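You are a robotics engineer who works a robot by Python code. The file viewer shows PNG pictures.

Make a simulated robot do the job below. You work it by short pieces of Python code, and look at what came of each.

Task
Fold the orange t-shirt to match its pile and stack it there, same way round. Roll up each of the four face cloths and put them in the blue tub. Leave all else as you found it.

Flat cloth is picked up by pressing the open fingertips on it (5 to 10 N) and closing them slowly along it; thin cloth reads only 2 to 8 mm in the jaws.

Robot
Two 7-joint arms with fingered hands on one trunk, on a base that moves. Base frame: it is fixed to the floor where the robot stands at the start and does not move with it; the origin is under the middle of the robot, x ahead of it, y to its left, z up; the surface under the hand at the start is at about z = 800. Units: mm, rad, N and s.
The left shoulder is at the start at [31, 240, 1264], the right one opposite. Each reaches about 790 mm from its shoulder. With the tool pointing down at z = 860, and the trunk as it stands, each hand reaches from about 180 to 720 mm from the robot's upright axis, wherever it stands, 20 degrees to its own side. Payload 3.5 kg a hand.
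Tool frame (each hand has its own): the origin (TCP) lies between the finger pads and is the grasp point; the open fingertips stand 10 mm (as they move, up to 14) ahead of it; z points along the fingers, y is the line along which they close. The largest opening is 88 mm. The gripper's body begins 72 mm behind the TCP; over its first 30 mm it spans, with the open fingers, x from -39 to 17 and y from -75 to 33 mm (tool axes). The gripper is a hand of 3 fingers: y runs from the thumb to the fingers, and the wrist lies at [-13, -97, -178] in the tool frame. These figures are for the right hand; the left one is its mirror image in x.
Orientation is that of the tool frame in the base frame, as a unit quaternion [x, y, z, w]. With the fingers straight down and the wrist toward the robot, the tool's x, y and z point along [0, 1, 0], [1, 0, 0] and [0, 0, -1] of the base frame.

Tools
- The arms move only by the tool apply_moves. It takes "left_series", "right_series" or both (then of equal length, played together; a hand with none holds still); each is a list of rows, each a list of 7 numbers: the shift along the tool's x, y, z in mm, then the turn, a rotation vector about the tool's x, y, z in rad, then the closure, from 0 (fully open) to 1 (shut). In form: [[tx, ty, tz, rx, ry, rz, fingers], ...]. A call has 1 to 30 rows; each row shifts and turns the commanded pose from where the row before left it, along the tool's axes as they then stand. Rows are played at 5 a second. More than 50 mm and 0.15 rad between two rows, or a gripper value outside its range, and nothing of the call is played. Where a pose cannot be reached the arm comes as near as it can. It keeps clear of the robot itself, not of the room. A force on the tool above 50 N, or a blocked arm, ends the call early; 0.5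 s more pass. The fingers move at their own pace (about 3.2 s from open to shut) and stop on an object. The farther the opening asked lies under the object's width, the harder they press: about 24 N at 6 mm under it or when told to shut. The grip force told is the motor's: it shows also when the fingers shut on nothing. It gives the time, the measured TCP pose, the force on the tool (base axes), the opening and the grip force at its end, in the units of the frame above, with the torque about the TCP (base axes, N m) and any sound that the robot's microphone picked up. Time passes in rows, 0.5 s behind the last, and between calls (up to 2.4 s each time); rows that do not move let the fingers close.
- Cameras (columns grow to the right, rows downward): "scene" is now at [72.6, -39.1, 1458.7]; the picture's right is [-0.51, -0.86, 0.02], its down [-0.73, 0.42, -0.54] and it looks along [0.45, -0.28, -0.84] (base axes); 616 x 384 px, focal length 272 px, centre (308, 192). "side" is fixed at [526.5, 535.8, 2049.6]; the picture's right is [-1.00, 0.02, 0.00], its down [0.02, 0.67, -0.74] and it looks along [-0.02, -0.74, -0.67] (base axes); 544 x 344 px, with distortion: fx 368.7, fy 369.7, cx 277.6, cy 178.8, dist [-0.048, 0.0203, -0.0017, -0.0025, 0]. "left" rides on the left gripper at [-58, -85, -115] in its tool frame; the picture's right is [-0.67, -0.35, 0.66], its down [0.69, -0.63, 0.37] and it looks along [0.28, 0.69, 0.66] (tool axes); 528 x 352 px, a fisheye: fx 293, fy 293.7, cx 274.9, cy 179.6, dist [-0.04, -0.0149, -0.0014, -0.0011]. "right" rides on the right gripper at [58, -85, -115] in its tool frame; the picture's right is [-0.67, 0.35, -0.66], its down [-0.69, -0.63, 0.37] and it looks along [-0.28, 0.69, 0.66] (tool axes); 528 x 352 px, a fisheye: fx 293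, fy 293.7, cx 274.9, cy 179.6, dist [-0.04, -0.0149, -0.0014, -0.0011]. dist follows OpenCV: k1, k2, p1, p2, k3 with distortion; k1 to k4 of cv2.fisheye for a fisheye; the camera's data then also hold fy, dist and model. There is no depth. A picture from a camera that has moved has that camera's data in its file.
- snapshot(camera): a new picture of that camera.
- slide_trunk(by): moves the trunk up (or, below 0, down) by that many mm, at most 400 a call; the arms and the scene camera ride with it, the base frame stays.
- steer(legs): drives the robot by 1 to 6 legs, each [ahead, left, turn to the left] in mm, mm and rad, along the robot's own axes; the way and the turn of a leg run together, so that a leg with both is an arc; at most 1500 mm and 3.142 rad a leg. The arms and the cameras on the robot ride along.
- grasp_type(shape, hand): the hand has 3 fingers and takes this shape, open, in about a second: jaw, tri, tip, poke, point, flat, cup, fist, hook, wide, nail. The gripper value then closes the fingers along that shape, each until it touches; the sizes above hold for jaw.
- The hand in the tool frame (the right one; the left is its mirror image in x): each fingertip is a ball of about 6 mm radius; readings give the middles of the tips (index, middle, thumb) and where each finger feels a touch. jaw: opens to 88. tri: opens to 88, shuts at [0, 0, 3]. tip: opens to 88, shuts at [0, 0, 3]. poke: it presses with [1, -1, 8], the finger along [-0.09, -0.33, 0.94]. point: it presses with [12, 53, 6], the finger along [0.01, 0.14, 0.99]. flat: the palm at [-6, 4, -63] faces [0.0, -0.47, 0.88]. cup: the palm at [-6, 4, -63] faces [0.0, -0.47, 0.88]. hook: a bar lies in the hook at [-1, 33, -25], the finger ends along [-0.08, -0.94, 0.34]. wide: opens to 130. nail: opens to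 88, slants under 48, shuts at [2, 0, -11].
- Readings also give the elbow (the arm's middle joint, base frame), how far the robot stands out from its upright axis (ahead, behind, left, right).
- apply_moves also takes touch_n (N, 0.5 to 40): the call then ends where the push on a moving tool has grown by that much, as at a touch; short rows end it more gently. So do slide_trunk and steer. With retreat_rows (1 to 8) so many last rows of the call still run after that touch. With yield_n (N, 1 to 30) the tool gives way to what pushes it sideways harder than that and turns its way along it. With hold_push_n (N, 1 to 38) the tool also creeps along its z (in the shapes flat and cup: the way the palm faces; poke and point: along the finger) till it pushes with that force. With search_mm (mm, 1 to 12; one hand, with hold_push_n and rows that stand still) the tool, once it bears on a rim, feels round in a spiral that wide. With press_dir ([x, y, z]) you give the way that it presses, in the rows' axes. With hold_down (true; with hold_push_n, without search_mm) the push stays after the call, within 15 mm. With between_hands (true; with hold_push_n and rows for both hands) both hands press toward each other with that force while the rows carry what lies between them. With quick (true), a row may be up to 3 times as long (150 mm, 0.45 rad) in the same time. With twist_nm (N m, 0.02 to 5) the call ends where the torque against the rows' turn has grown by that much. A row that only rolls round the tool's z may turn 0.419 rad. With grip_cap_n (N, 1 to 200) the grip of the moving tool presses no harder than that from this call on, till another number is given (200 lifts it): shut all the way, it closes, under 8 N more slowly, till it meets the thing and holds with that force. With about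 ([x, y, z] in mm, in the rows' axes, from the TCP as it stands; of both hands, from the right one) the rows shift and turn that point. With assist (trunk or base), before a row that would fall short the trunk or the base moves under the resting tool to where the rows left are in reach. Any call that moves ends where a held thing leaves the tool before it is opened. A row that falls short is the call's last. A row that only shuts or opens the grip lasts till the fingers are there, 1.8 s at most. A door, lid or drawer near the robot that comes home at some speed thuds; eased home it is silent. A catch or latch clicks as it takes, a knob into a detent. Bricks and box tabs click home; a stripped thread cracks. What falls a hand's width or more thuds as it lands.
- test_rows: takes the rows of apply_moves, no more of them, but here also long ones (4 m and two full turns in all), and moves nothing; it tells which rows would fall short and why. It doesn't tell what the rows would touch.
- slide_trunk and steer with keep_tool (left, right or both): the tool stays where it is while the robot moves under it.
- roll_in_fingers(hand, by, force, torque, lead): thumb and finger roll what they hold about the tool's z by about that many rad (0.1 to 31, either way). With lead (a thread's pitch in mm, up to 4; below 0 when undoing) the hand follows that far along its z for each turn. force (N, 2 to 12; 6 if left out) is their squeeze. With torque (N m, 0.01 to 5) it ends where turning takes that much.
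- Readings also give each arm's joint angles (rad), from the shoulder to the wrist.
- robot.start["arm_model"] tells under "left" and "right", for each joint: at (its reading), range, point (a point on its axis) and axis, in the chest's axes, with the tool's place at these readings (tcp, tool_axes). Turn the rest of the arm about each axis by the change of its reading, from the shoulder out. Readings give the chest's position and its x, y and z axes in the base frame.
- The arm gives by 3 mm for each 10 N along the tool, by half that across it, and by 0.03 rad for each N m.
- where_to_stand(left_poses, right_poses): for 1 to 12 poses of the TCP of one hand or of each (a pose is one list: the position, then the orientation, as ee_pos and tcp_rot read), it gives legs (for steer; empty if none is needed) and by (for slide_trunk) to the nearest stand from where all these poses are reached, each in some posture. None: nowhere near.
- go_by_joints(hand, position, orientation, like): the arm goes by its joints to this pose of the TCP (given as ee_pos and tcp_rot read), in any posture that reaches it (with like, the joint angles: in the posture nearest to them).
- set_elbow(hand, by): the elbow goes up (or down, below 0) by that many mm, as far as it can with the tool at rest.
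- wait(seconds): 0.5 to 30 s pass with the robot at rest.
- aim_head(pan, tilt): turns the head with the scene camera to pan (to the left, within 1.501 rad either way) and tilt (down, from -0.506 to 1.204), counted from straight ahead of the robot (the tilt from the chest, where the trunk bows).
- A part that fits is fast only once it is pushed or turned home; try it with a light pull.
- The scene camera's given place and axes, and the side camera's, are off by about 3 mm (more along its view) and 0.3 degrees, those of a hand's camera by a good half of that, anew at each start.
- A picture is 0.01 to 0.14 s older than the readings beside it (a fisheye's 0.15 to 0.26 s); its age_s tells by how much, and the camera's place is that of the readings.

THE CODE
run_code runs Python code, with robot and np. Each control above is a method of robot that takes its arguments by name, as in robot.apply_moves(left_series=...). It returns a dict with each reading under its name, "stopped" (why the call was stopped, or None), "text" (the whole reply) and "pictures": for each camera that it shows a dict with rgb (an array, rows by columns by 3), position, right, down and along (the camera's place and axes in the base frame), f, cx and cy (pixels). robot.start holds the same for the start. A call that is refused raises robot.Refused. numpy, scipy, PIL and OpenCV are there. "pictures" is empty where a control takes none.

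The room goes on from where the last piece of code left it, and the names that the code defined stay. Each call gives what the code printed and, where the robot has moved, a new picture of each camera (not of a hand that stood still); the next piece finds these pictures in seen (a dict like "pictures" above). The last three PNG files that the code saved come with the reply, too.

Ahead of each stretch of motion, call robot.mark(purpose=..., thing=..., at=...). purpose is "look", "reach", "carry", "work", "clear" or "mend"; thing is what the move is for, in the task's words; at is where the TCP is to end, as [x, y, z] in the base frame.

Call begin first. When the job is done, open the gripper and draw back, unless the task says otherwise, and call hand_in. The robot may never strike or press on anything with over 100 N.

Request:
begin()

```text
The code runs in /workdir/runs/start0.
time_s: 0.0
left_ee_pos: [428.5, -38.9, 958.5]
left_tcp_rot: [0.707, 0.707, -0.001, -0.001]
left_wrist_force: [0.0, 0.0, 0.0]
left_ft_torque: [0.0, 0.0, 0.0]
left_grip_width: 87.6
left_finger_force: 0.1
left_shape: jaw
left_fingertips: [[-4.7, 49.4, 2.0], [8.9, 49.8, 2.9], [0.0, -50.0, 1.4]]
left_joint angles: [0.48, -0.148, -0.625, 1.761, 0.414, -2.094, 1.408]
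left_elbow: [164.0, 166.0, 1002.0]
right_ee_pos: [361.6, -428.7, 983.5]
right_tcp_rot: [0.706, 0.708, -0.001, -0.001]
right_wrist_force: [0.0, 0.0, 0.0]
right_ft_torque: [0.0, 0.0, 0.0]
right_grip_width: 87.6
right_finger_force: 0.1
right_shape: jaw
right_fingertips: [[5.3, 49.1, 2.0], [-9.2, 49.8, 3.9], [0.6, -49.5, 0.4]]
right_joint angles: [-0.295, 1.728, -0.145, 2.14, 1.061, -0.682, 1.096]
right_elbow: [31.0, -540.0, 1299.0]
trunk travel left (down, up): [-337.0, 117.0]
robot x, y, heading: [0.4, -2.8, 0.002]
stands out: [490.0, 230.0, 310.0, 610.0]
chest position: [-16.9, -2.5, 1262.1]
chest axes: [[0.9992, 0.0001, -0.0395], [0.0, 1.0, 0.0019], [0.0395, -0.0019, 0.9992]]
head pan, tilt: [-0.532, 0.97]
at 0 s; pictures: scene, right, left, side
```

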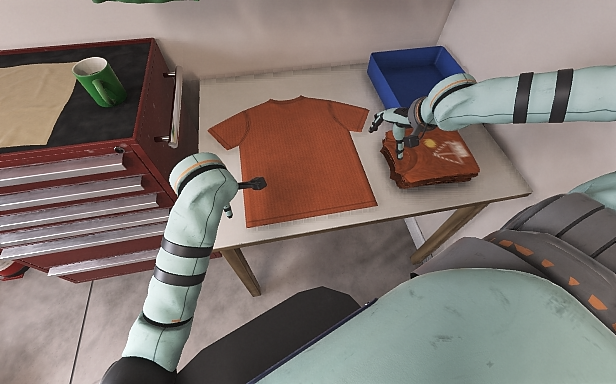

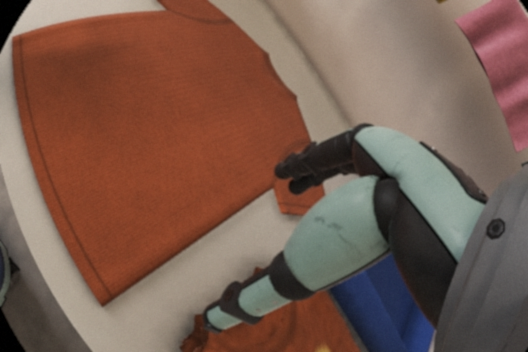

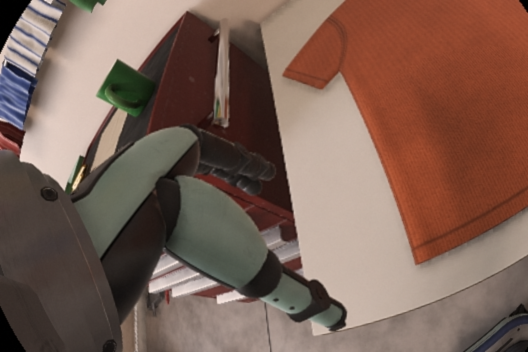

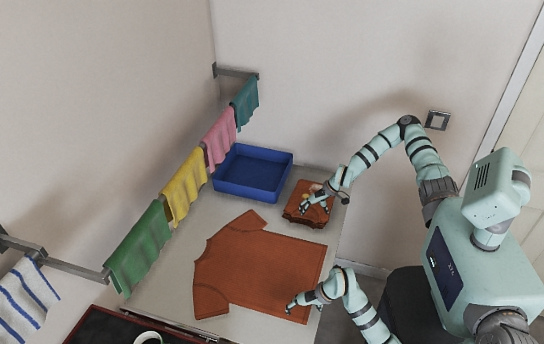

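```python
import numpy as np, cv2
from PIL import Image
print(robot.start.keys())
for k,v in robot.start['pictures'].items():
    print(k,{kk:(vv if kk!='rgb' else vv.shape) for kk,vv in v.items()})
print(robot.start['arm_model'])
def save(img,name,s=2,crop=None):
    a=img
    if crop: a=a[crop[1]:crop[3],crop[0]:crop[2]]
    a=cv2.resize(a,None,fx=s,fy=s,interpolation=cv2.INTER_CUBIC)
    Image.fromarray(a).save(name)
P=robot.start['pictures']
save(P['scene']['rgb'],'a.png',3)
save(P['side']['rgb'],'b.png',3)
save(P['scene']['rgb'],'c.png',8,(350,90,510,210))
```

```text
dict_keys(['stopped', 'text', 'time_s', 'left_ee_pos', 'left_tcp_rot', 'left_wrist_force', 'left_ft_torque', 'left_grip_width', 'left_finger_force', 'left_shape', 'left_fingertips', 'left_joint angles', 'left_elbow', 'right_ee_pos', 'right_tcp_rot', 'right_wrist_force', 'right_ft_torque', 'right_grip_width', 'right_finger_force', 'right_shape', 'right_fingertips', 'right_joint angles', 'right_elbow', 'trunk travel left (down, up)', 'robot x, y, heading', 'stands out', 'chest position', 'chest axes', 'head pan, tilt', 'pictures', 'arm_model'])
scene {'position': array([  72.6,  -39.1, 1458.7]), 'right': array([-0.5067, -0.8619,  0.0183]), 'down': array([-0.7329,  0.4195, -0.5355]), 'along': array([ 0.4539, -0.2848, -0.8443]), 'f': 272.4, 'cx': 308.0, 'cy': 192.0, 'age_s': 0.047, 'rgb': (384, 616, 3)}
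right {'position': array([ 275.7, -371.3, 1098.9]), 'right': array([ 0.3521, -0.6688,  0.6548]), 'down': array([-0.6282, -0.6875, -0.3644]), 'along': array([ 0.6939, -0.2831, -0.6622]), 'f': 293.0, 'cx': 274.9, 'cy': 179.6, 'fy': 293.7, 'dist': array([-0.04  , -0.0149, -0.0014, -0.0011]), 'model': 'fisheye', 'age_s': 0.198, 'rgb': (352, 528, 3)}
left {'position': array([ 343.8,  -97.3, 1074. ]), 'right': array([-0.3493, -0.6706, -0.6544]), 'down': array([-0.631 ,  0.6847, -0.3648]), 'along': array([ 0.6928,  0.2855, -0.6622]), 'f': 293.0, 'cx': 274.9, 'cy': 179.6, 'fy': 293.7, 'dist': array([-0.04  , -0.0149, -0.0014, -0.0011]), 'model': 'fisheye', 'age_s': 0.22, 'rgb': (352, 528, 3)}
side {'position': array([ 526.5,  535.8, 2049.6]), 'right': array([-0.9997,  0.0227,  0.    ]), 'down': array([ 0.0153,  0.6717, -0.7407]), 'along': array([-0.0168, -0.7405, -0.6718]), 'f': 368.7, 'cx': 277.6, 'cy': 178.8, 'fy': 369.7, 'dist': array([-0.048 ,  0.0203, -0.0017, -0.0025,  0.    ]), 'model': 'radial', 'age_s': 0.052, 'rgb': (344, 544, 3)}
{'left': {'at': [0.48049, -0.14923, -0.625, 1.76139, 0.41347, -2.09352, 1.40866], 'range': [[-1.15192, 2.96706], [-0.40143, 2.56563], [-2.56563, 2.56563], [0.03491, 2.51327], [-2.86234, 2.86234], [-2.86234, 2.86234], [-3.00197, 3.00197]], 'point': [[38.4, 175.5, 0.8], [47.6, 242.2, 2.8], [85.3, 225.9, -77.6], [190.7, 168.2, -253.2], [252.5, 101.4, -223.0], [351.9, -21.8, -110.1], [386.7, -22.0, -152.7]], 'axis': [[0.0003, -0.9559, -0.2937], [0.8862, -0.1358, 0.4429], [-0.4175, 0.1805, 0.8906], [-0.6815, -0.7105, -0.1754], [-0.5111, 0.6336, -0.5808], [-0.9783, -0.14, -0.153], [-0.6328, 0.0032, 0.7743]], 'slides': [False, False, False, False, False, False, False], 'tcp': [455.7, -35.2, -284.0], 'tool_axes': [[0.0004, 1.0, -0.0039], [0.9992, -0.0002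, 0.0394], [0.0394, -0.0039, -0.9992]]}, 'right': {'at': [-0.29409, 1.72788, -0.14469, 2.13942, 1.06029, -0.68242, 1.09572], 'range': [[-1.15192, 2.96706], [-0.40143, 2.56563], [-2.56563, 2.56563], [0.03491, 2.51327], [-2.86234, 2.86234], [-2.86234, 2.86234], [-3.00197, 3.00197]], 'point': [[38.4, -170.6, 1.5], [32.6, -237.7, 2.4], [28.8, -326.7, 17.2], [46.2, -537.6, 40.0], [131.2, -522.8, -2.0], [284.0, -437.1, -86.2], [318.8, -437.2, -128.8]], 'axis': [[-0.0004, -0.9548, 0.2974], [-0.9574, 0.0863, 0.2756], [-0.0416, -0.9856, 0.1641], [0.4208, 0.1317, 0.8975], [0.786, 0.441, -0.4332], [0.9133, -0.3945, 0.1011], [0.6326, -0.0016, -0.7744]], 'slides': [False, False, False, False, False, False, False], 'tcp': [387.8, -424.8, -260.1], 'tool_axes': [[-0.0015, 1.0, -0.0032], [0.9992, 0.0016, 0.0392], [0.0392, -0.0032, -0.9992]]}}
at 0 s; pictures: a.png, b.png, c.png
```

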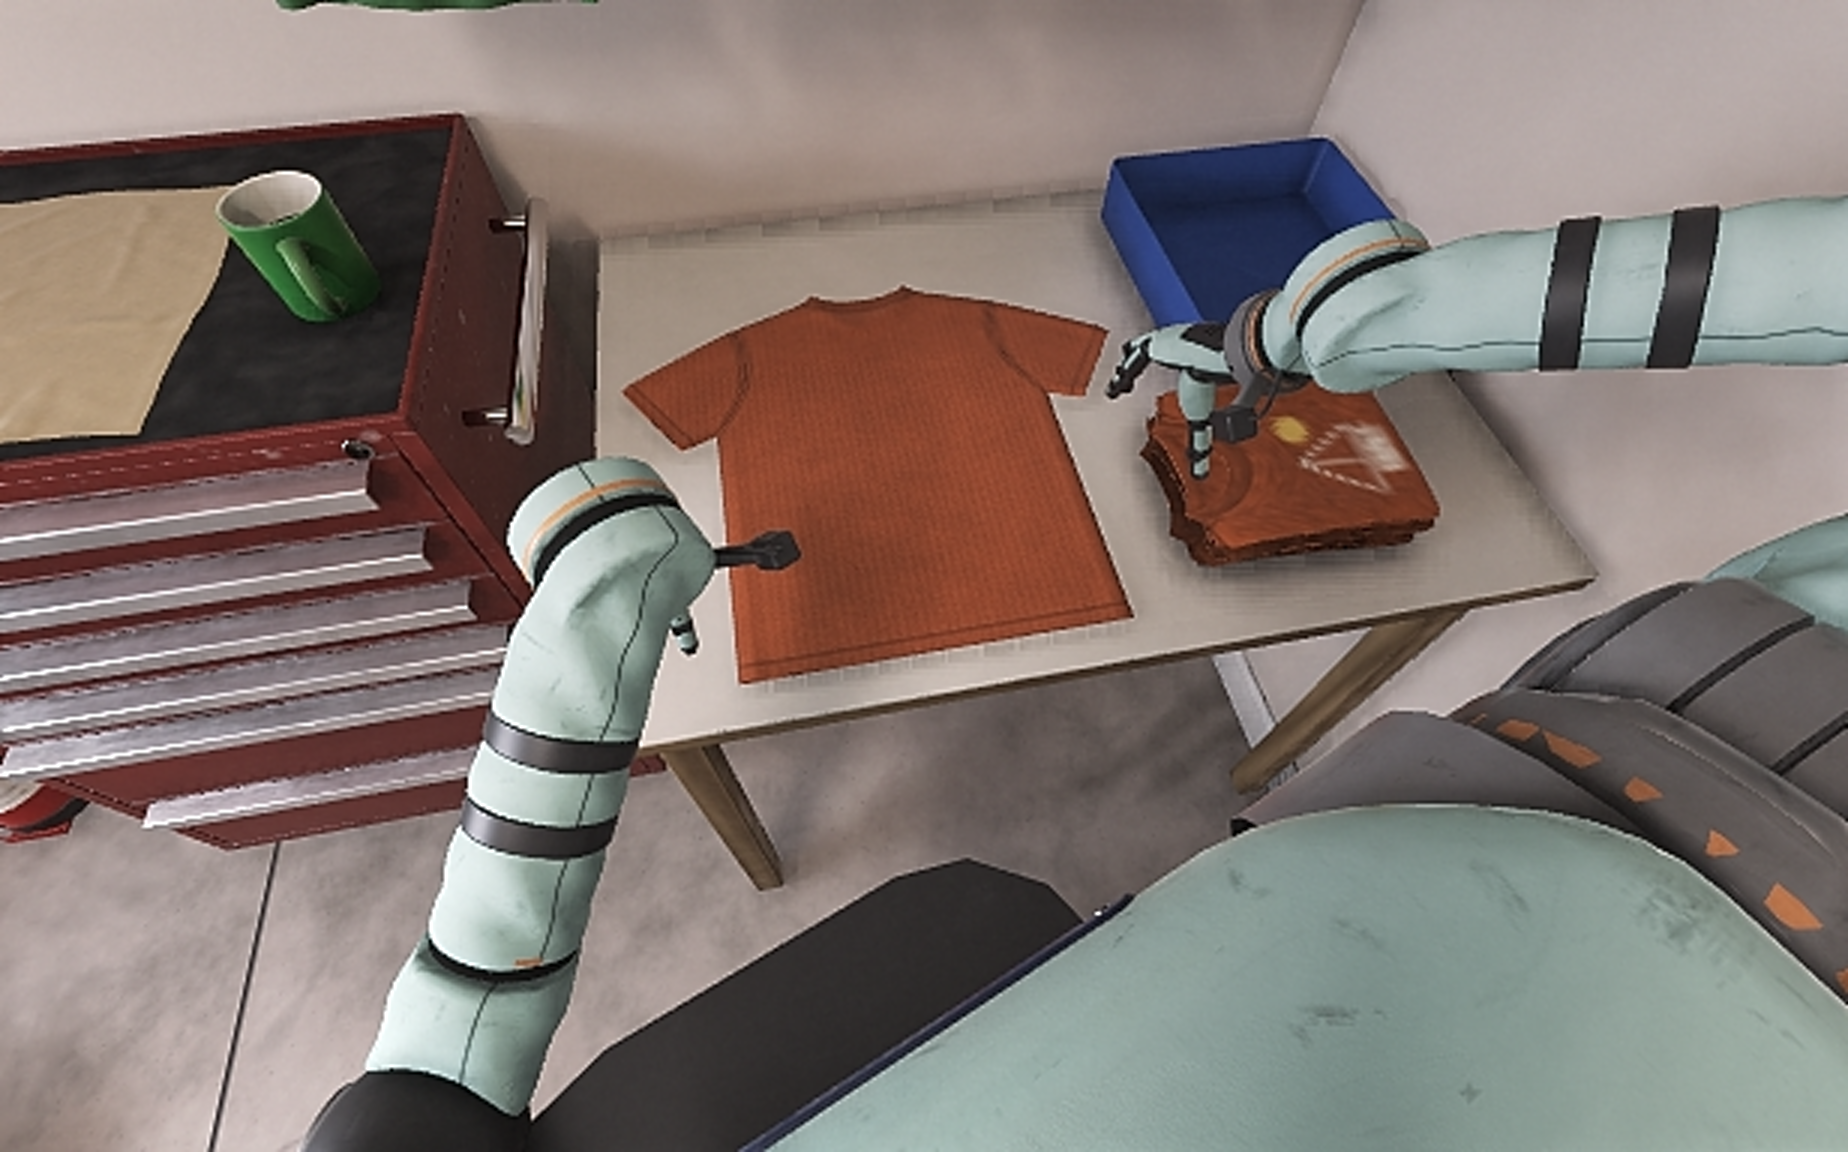

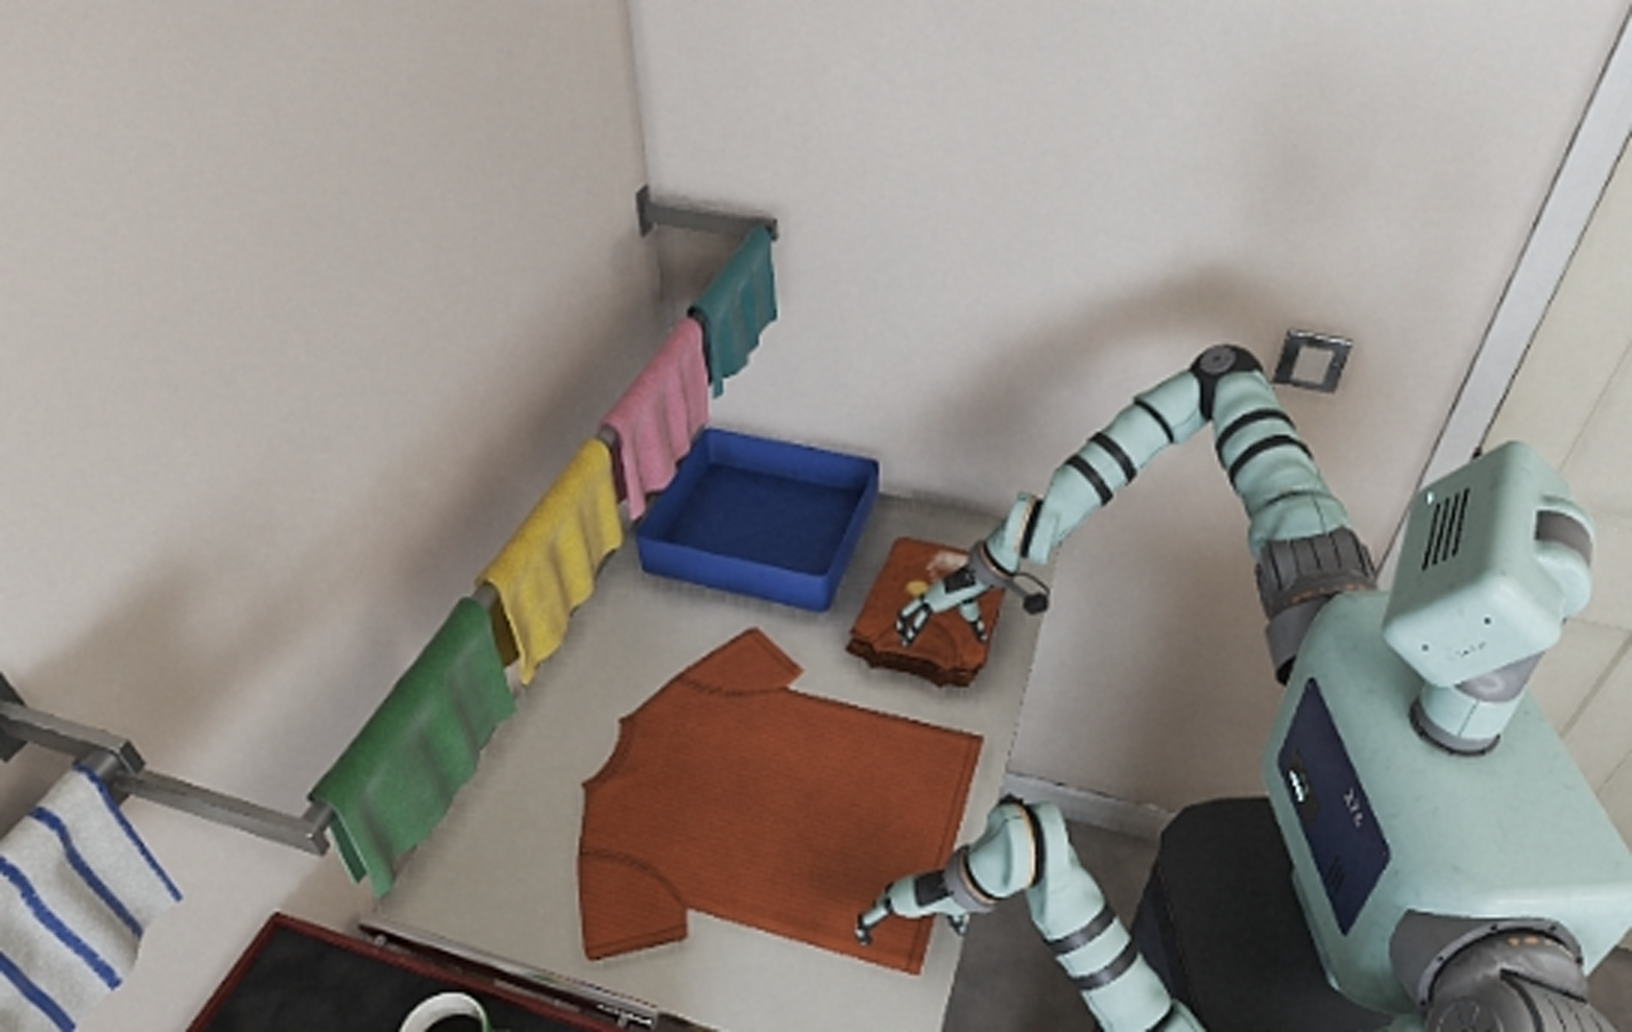

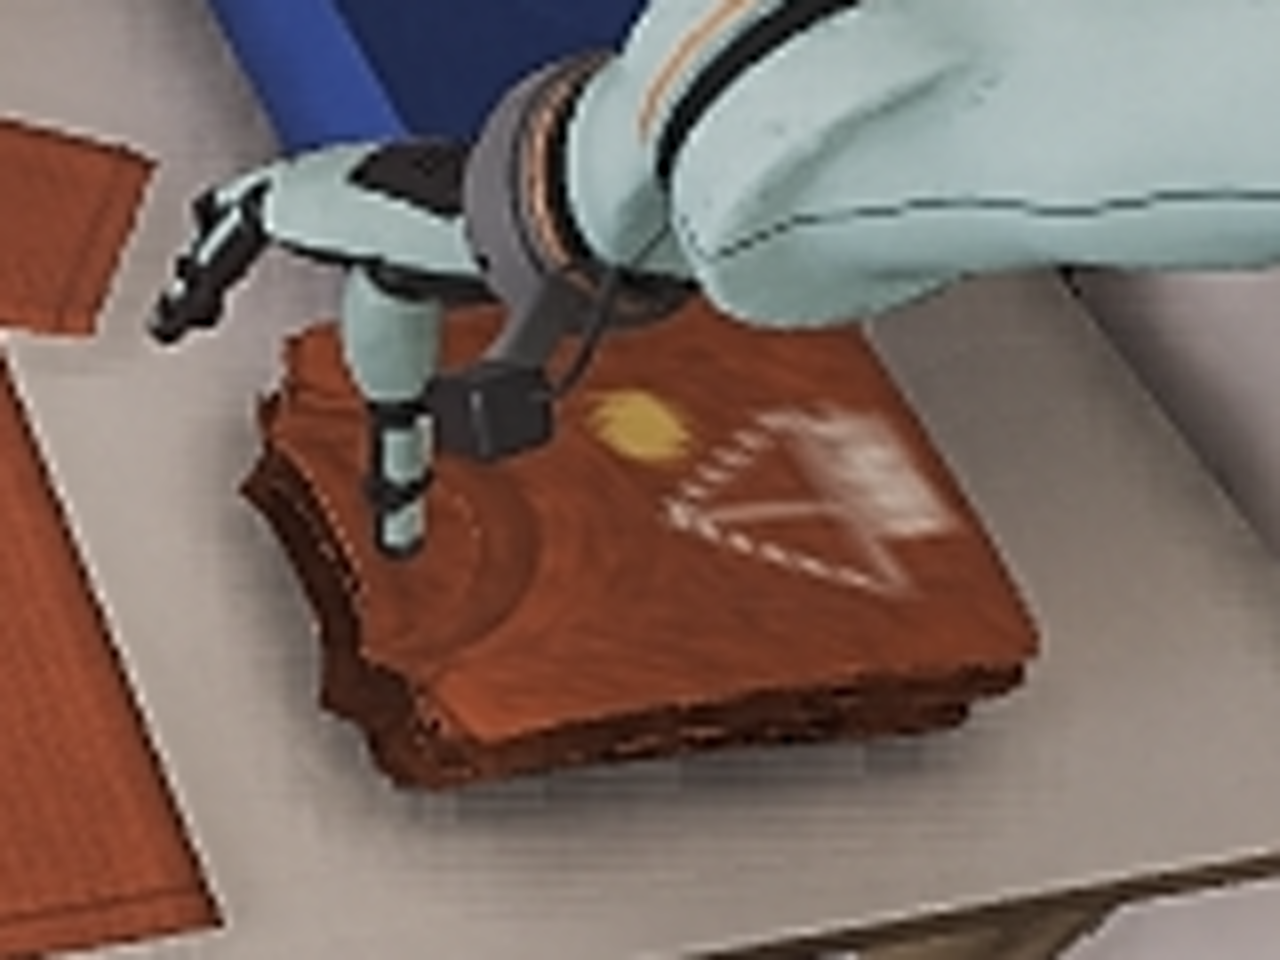

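```python
from scipy.spatial.transform import Rotation as Rot
def camR(c):
    R=np.array([c['right'],c['down'],c['along']],float)
    u,s,vt=np.linalg.svd(R); return u@vt
def proj(c,Pw):
    Pw=np.asarray(Pw,float); sh=Pw.shape[:-1]; X=(Pw.reshape(-1,3)-c['position'])@camR(c).T
    fx=c['f']; fy=c.get('fy',fx); m=c.get('model')
    if m=='fisheye':
        r=np.hypot(X[:,0],X[:,1])+1e-9; th=np.arctan2(r,X[:,2]); k=c['dist']
        td=th*(1+k[0]*th**2+k[1]*th**4+k[2]*th**6+k[3]*th**8)
        x=X[:,0]/r*td; y=X[:,1]/r*td
        bad=th>1.35
    else:
        x=X[:,0]/X[:,2]; y=X[:,1]/X[:,2]; bad=X[:,2]<=0
        if m=='radial':
            k1,k2,p1,p2,k3=c['dist']; r2=x*x+y*y; d=1+k1*r2+k2*r2**2+k3*r2**3
            x,y=x*d+2*p1*x*y+p2*(r2+2*x*x), y*d+p1*(r2+2*y*y)+2*p2*x*y
    uv=np.stack([fx*x+c['cx'],fy*y+c['cy']],-1); uv[bad]=-1e4
    return uv.reshape(sh+(2,))
def ray(c,uv):
    fx=c['f']; fy=c.get('fy',fx); m=c.get('model')
    x=(uv[0]-c['cx'])/fx; y=(uv[1]-c['cy'])/fy
    if m=='fisheye':
        td=np.hypot(x,y)+1e-12; th=td; k=c['dist']
        for _ in range(30): th=td/(1+k[0]*th**2+k[1]*th**4+k[2]*th**6+k[3]*th**8)
        d=np.array([x/td*np.sin(th),y/td*np.sin(th),np.cos(th)])
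    elif m=='radial':
        p=cv2.undistortPoints(np.array([[[x,y]]],float),np.eye(3),np.array(c['dist'],float))[0,0]; d=np.array([p[0],p[1],1])
    else: d=np.array([x,y,1.])
    d=camR(c).T@d; return d/np.linalg.norm(d)
def onz(c,uv,z):
    d=ray(c,uv); return c['position']+d*(z-c['position'][2])/d[2]
def tri(*obs):
    A=np.zeros((3,3)); b=np.zeros(3)
    for c,uv in obs:
        d=ray(c,uv); M=np.eye(3)-np.outer(d,d); A+=M; b+=M@c['position']
    p=np.linalg.solve(A,b)
    return p,[round(float(np.linalg.norm(np.cross(p-c['position'],ray(c,uv)))),1) for c,uv in obs]
def top(c,z,xr=(150,1000),yr=(-950,250),s=1.0,grid=50,name=None):
    xs=xr[1]-(np.arange(int((xr[1]-xr[0])*s))+.5)/s; ys=yr[1]-(np.arange(int((yr[1]-yr[0])*s))+.5)/s
    X,Y=np.meshgrid(xs,ys,indexing='ij'); uv=proj(c,np.stack([X,Y,np.full_like(X,z)],-1)).astype(np.float32)
    im=cv2.remap(c['rgb'],uv[...,0],uv[...,1],cv2.INTER_CUBIC)
    if grid:
        ov=im.copy()
        for x in range(int(np.ceil(xr[0]/grid))*grid,xr[1],grid):
            r=int((xr[1]-x)*s); cv2.line(ov,(0,r),(im.shape[1],r),(255,255,255),1); 
        for y in range(int(np.ceil(yr[0]/grid))*grid,yr[1],grid):
            q=int((yr[1]-y)*s); cv2.line(ov,(q,0),(q,im.shape[0]),(255,255,255),1)
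        im=cv2.addWeighted(im,.75,ov,.25,0)
        for x in range(int(np.ceil(xr[0]/grid))*grid,xr[1],grid):
            cv2.putText(im,str(x),(2,int((xr[1]-x)*s)-2),0,.4,(255,255,0),1)
        for y in range(int(np.ceil(yr[0]/grid))*grid,yr[1],grid):
            cv2.putText(im,str(y),(int((yr[1]-y)*s)+2,12),0,.4,(255,255,0),1)
    if name: Image.fromarray(im).save(name)
    return im
S=P['scene']; D=P['side']
def u3(x,y): return ((x+.5)/3-.5,(y+.5)/3-.5)
pts={'hemL':((741,683),(921,974)),'hemR':((1134,617),(982,737)),'slvLo':((624,390),(590,960)),'slvLi':((683,450),(686,938)),'pitL':((717,437),(688,909)),'colL':((810,297),(583,784)),'colR':((905,287),(621,718)),'slvRo':((1109,329),(755,628)),'slvRi':((1087,396),(803,670)),'pitR':((1049,394),(787,687)),'tubFL':((1113,158),(637,535)),'tubFR':((1328,138),(706,428))}
for k,(a,b) in pts.items():
    p,e=tri((S,u3(*a)),(D,u3(*b))); print(k,p.round(0),e, onz(S,u3(*a),802).round(0), onz(D,u3(*b),802).round(0))
top(S,802,s=1.3,name='a.png');top(D,802,s=1.3,name='b.png');
top(P['right'],802,s=1.3,name='c.png');
```

```text
hemL [409. -67. 810.] [2.7, 2.7] [411. -65. 802.] [409. -73. 802.]
hemR [ 295. -414.  799.] [5.3, 5.3] [ 291. -407.  802.] [ 296. -418.  802.]
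slvLo [800. -97. 804.] [1.3, 1.3] [801. -96. 802.] [801. -99. 802.]
slvLi [ 688. -122.  804.] [2.4, 2.4] [ 688. -120.  802.] [ 689. -125.  802.]
pitL [ 689. -160.  803.] [2.7, 2.7] [ 687. -158.  802.] [ 690. -164.  802.]
colL [ 844. -347.  802.] [3.7, 3.7] [ 841. -343.  802.] [ 845. -352.  802.]
colR [ 806. -459.  801.] [4.5, 4.5] [ 801. -453.  802.] [ 807. -464.  802.]
slvRo [ 621. -633.  800.] [3.1, 3.1] [ 617. -627.  802.] [ 621. -635.  802.]
slvRi [ 547. -546.  798.] [4.1, 4.1] [ 542. -538.  802.] [ 548. -548.  802.]
pitR [ 570. -511.  800.] [5.4, 5.4] [ 565. -503.  802.] [ 571. -516.  802.]
tubFL [ 808. -762.  879.] [4.0, 4.0] [ 901. -850.  802.] [ 826. -853.  802.]
tubFR [  718. -1053.   869.] [3.9, 3.9] [  789. -1161.   802.] [  729. -1151.   802.]
at 0 s; pictures: a.png, b.png, c.png
```

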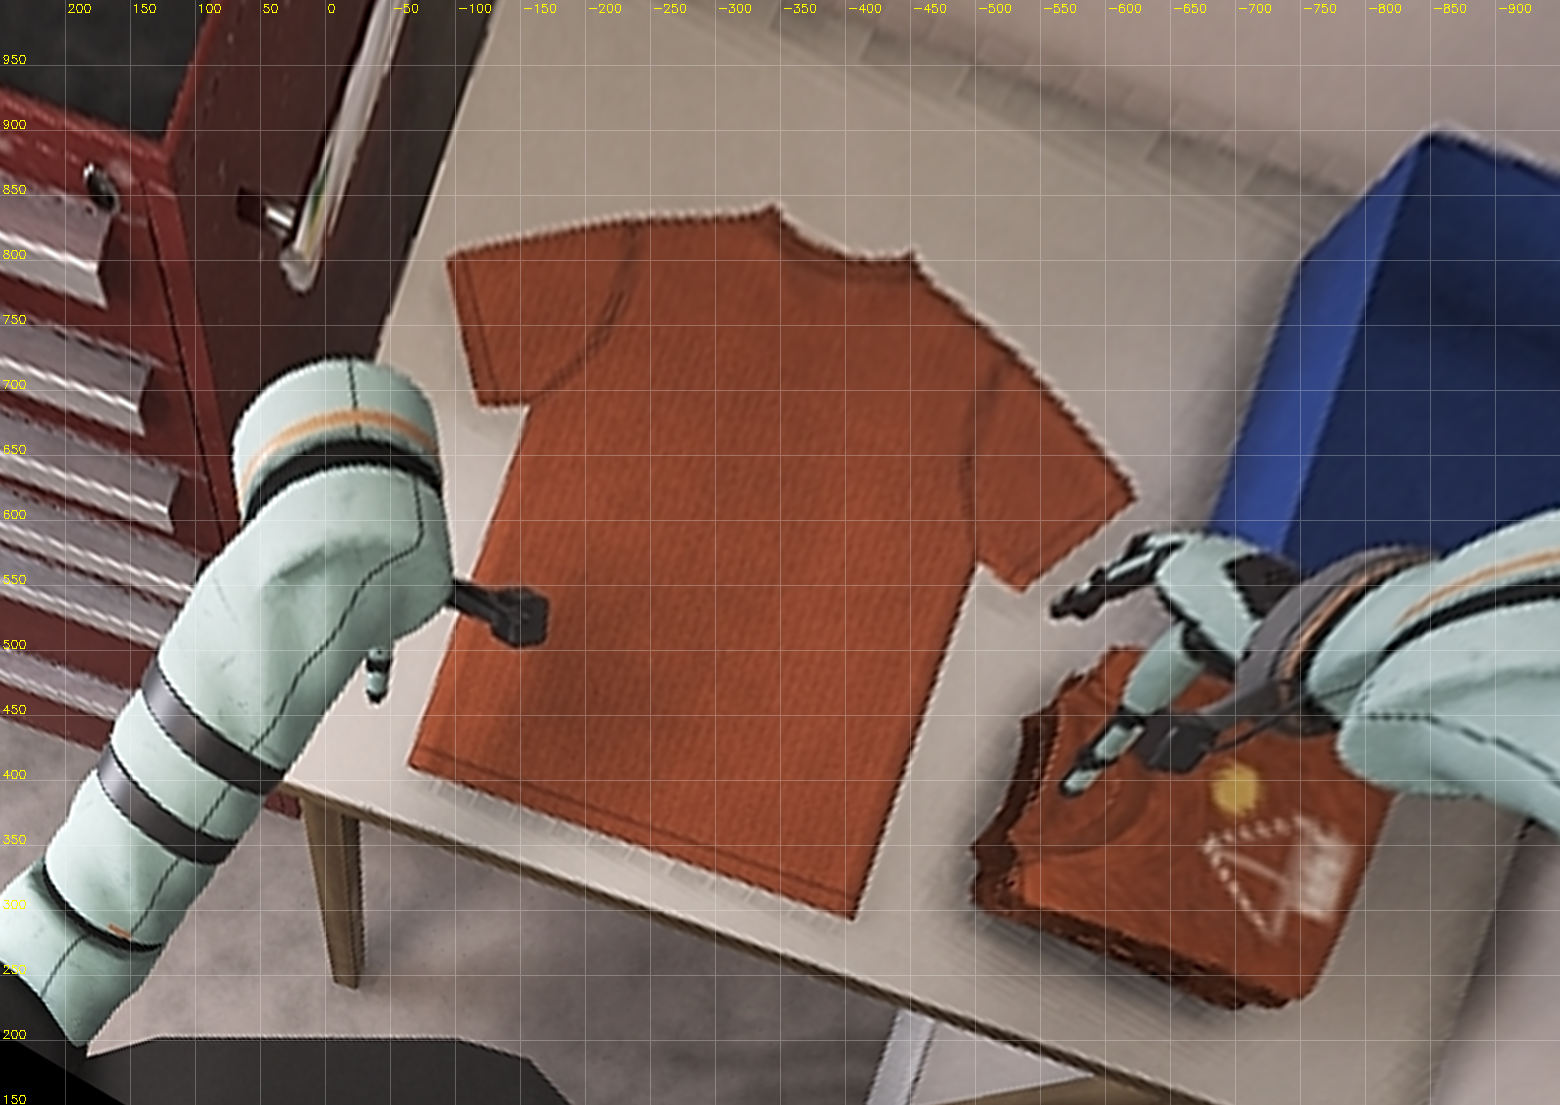

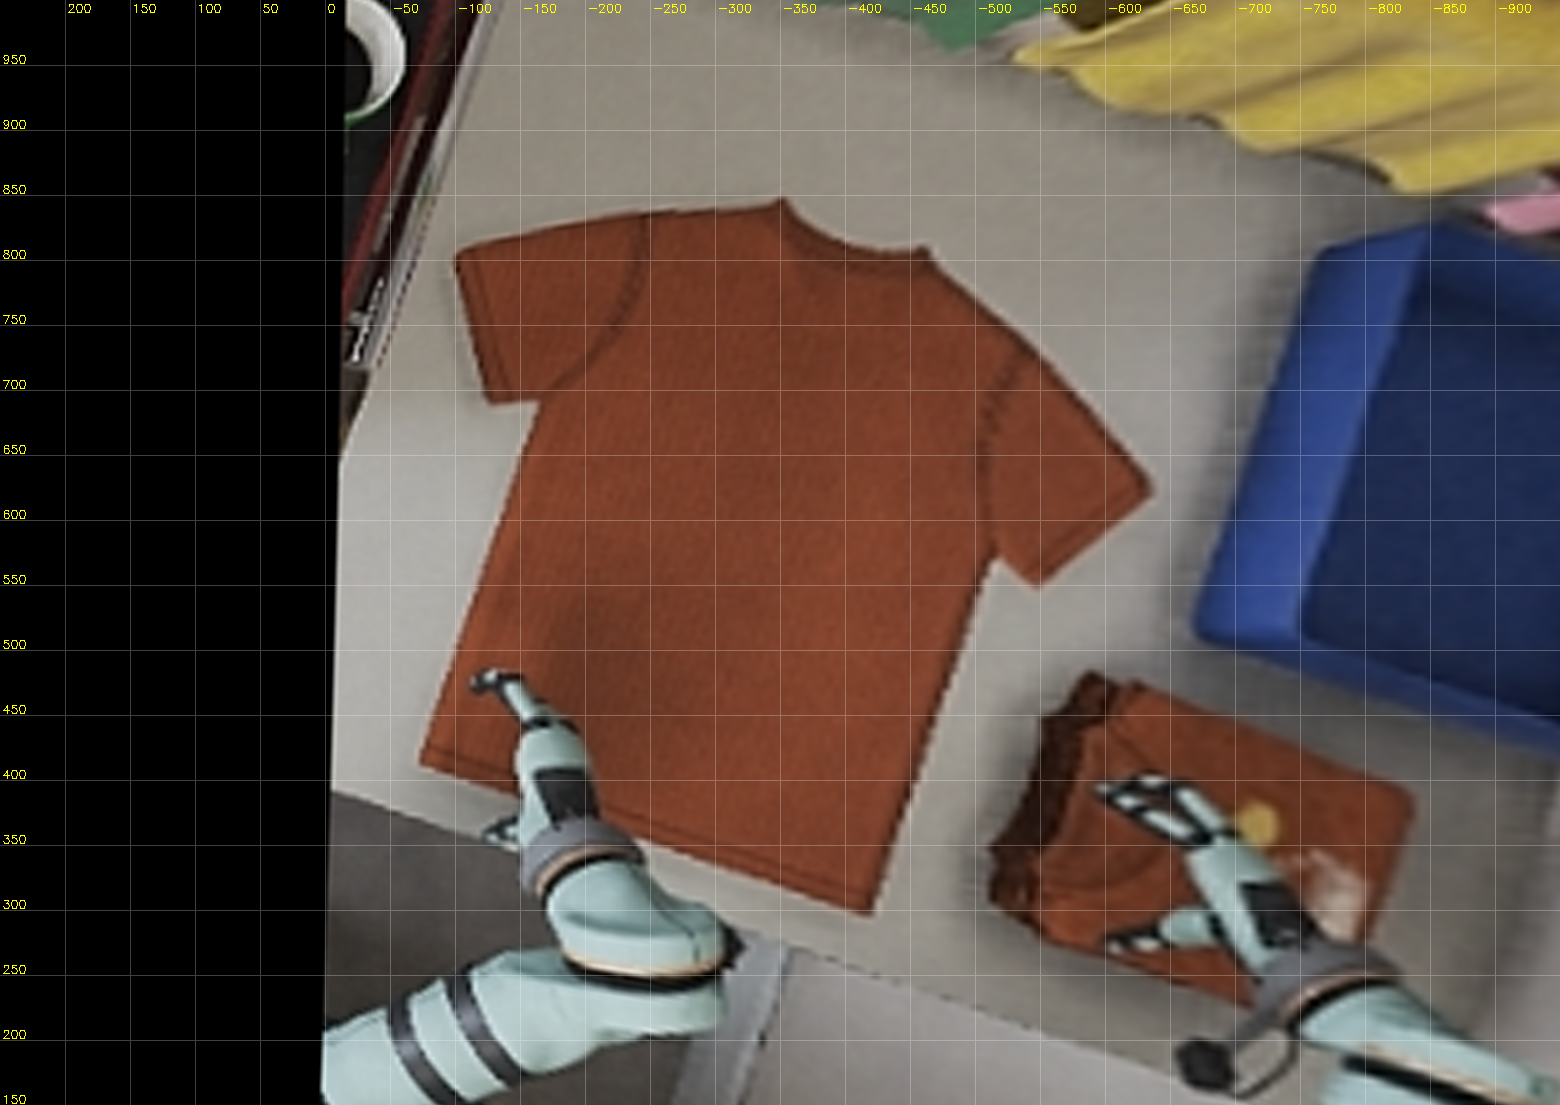

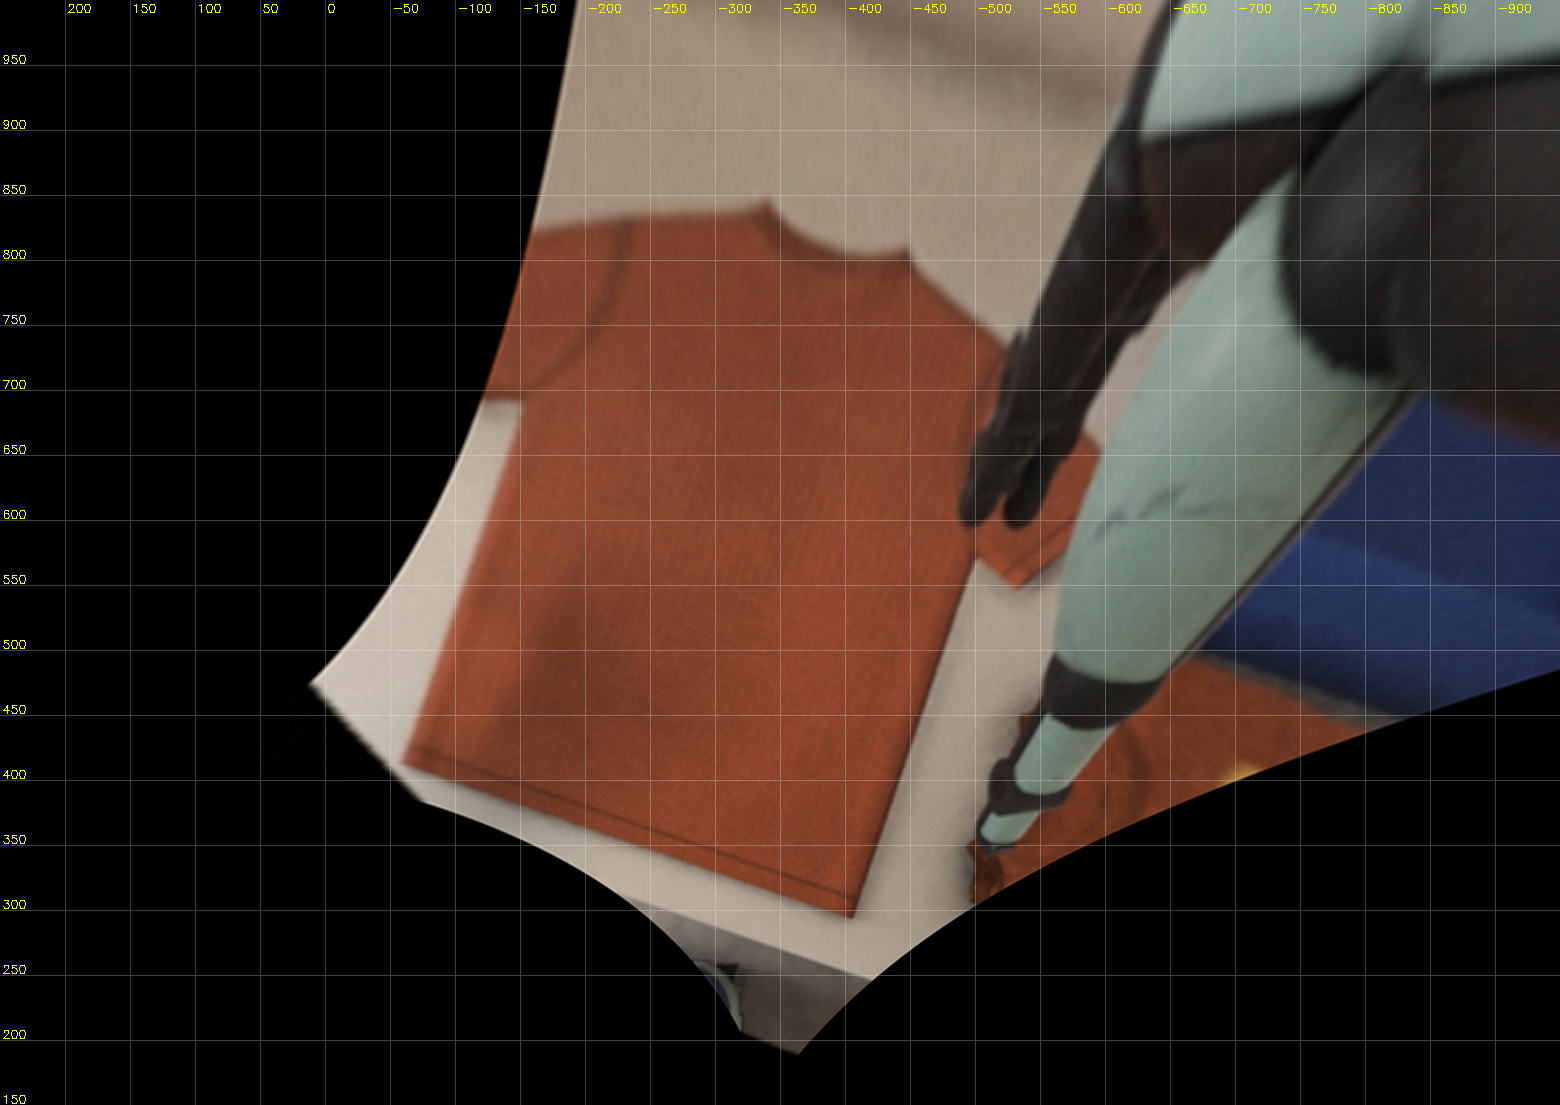

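```python
ang=np.radians(-19.1)
Rt=np.array([[np.cos(ang),-np.sin(ang),0],[np.sin(ang),np.cos(ang),0],[0,0,1]])
def B(p): return np.asarray(p,float)@Rt.T   # table->base
def T(p): return np.asarray(p,float)@Rt     # base->table
S0=S; D0=D; P0=P
robot.mark(purpose="look",thing="face cloths on the rail",at=list(robot.start['right_ee_pos']))
r=robot.aim_head(pan=-0.55,tilt=0.5)
print(r['text']); print(r['pictures'].keys())
```

```text
time_s: 1.3
left_ee_pos: [428.5, -38.4, 958.5]
left_tcp_rot: [0.707, 0.707, 0.0, -0.001]
left_wrist_force: [-0.7, 0.1, -0.9]
left_ft_torque: [0.06, -0.11, -0.02]
left_grip_width: 87.6
left_finger_force: 0.1
left_shape: jaw
left_fingertips: [[-4.7, 49.4, 2.0], [8.9, 49.8, 2.9], [0.0, -50.0, 1.4]]
left_joint angles: [0.48, -0.15, -0.623, 1.761, 0.414, -2.096, 1.407]
left_elbow: [164.0, 166.0, 1002.0]
right_ee_pos: [361.8, -428.5, 983.7]
right_tcp_rot: [0.706, 0.708, -0.001, -0.002]
right_wrist_force: [0.0, 0.0, -0.3]
right_ft_torque: [-0.04, 0.02, -0.08]
right_grip_width: 87.6
right_finger_force: 0.1
right_shape: jaw
right_fingertips: [[5.3, 49.1, 2.0], [-9.2, 49.8, 3.9], [0.6, -49.5, 0.4]]
right_joint angles: [-0.29, 1.728, -0.147, 2.138, 1.065, -0.682, 1.093]
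right_elbow: [31.0, -540.0, 1299.0]
trunk travel left (down, up): [-337.0, 117.0]
robot x, y, heading: [0.4, -2.8, 0.002]
stands out: [490.0, 230.0, 310.0, 610.0]
chest position: [-16.9, -2.5, 1262.1]
chest axes: [[0.9992, 0.0001, -0.0395], [0.0, 1.0, 0.0019], [0.0395, -0.0019, 0.9992]]
head pan, tilt: [-0.548, 0.499]
dict_keys([])
at 1 s; pictures: scene, side
```

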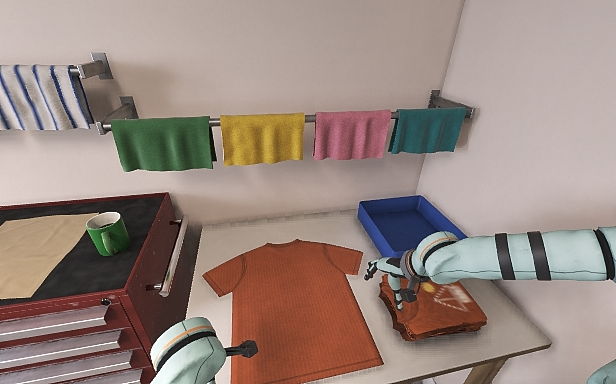

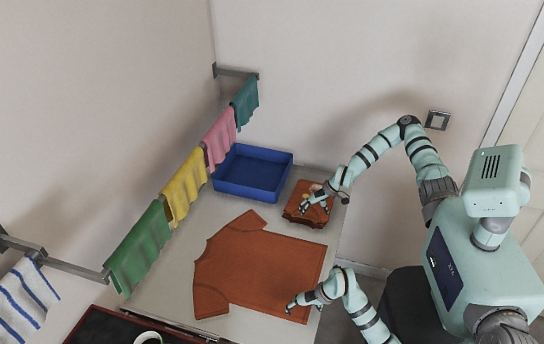

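```python
S1=seen['scene']; D1=seen['side']
save(S1['rgb'],'a.png',4,(80,70,490,190))
save(D1['rgb'],'b.png',5,(60,50,300,320))
save(S1['rgb'],'c.png',7,(340,180,570,370))
```

```text
at 1 s; pictures: a.png, b.png, c.png
```

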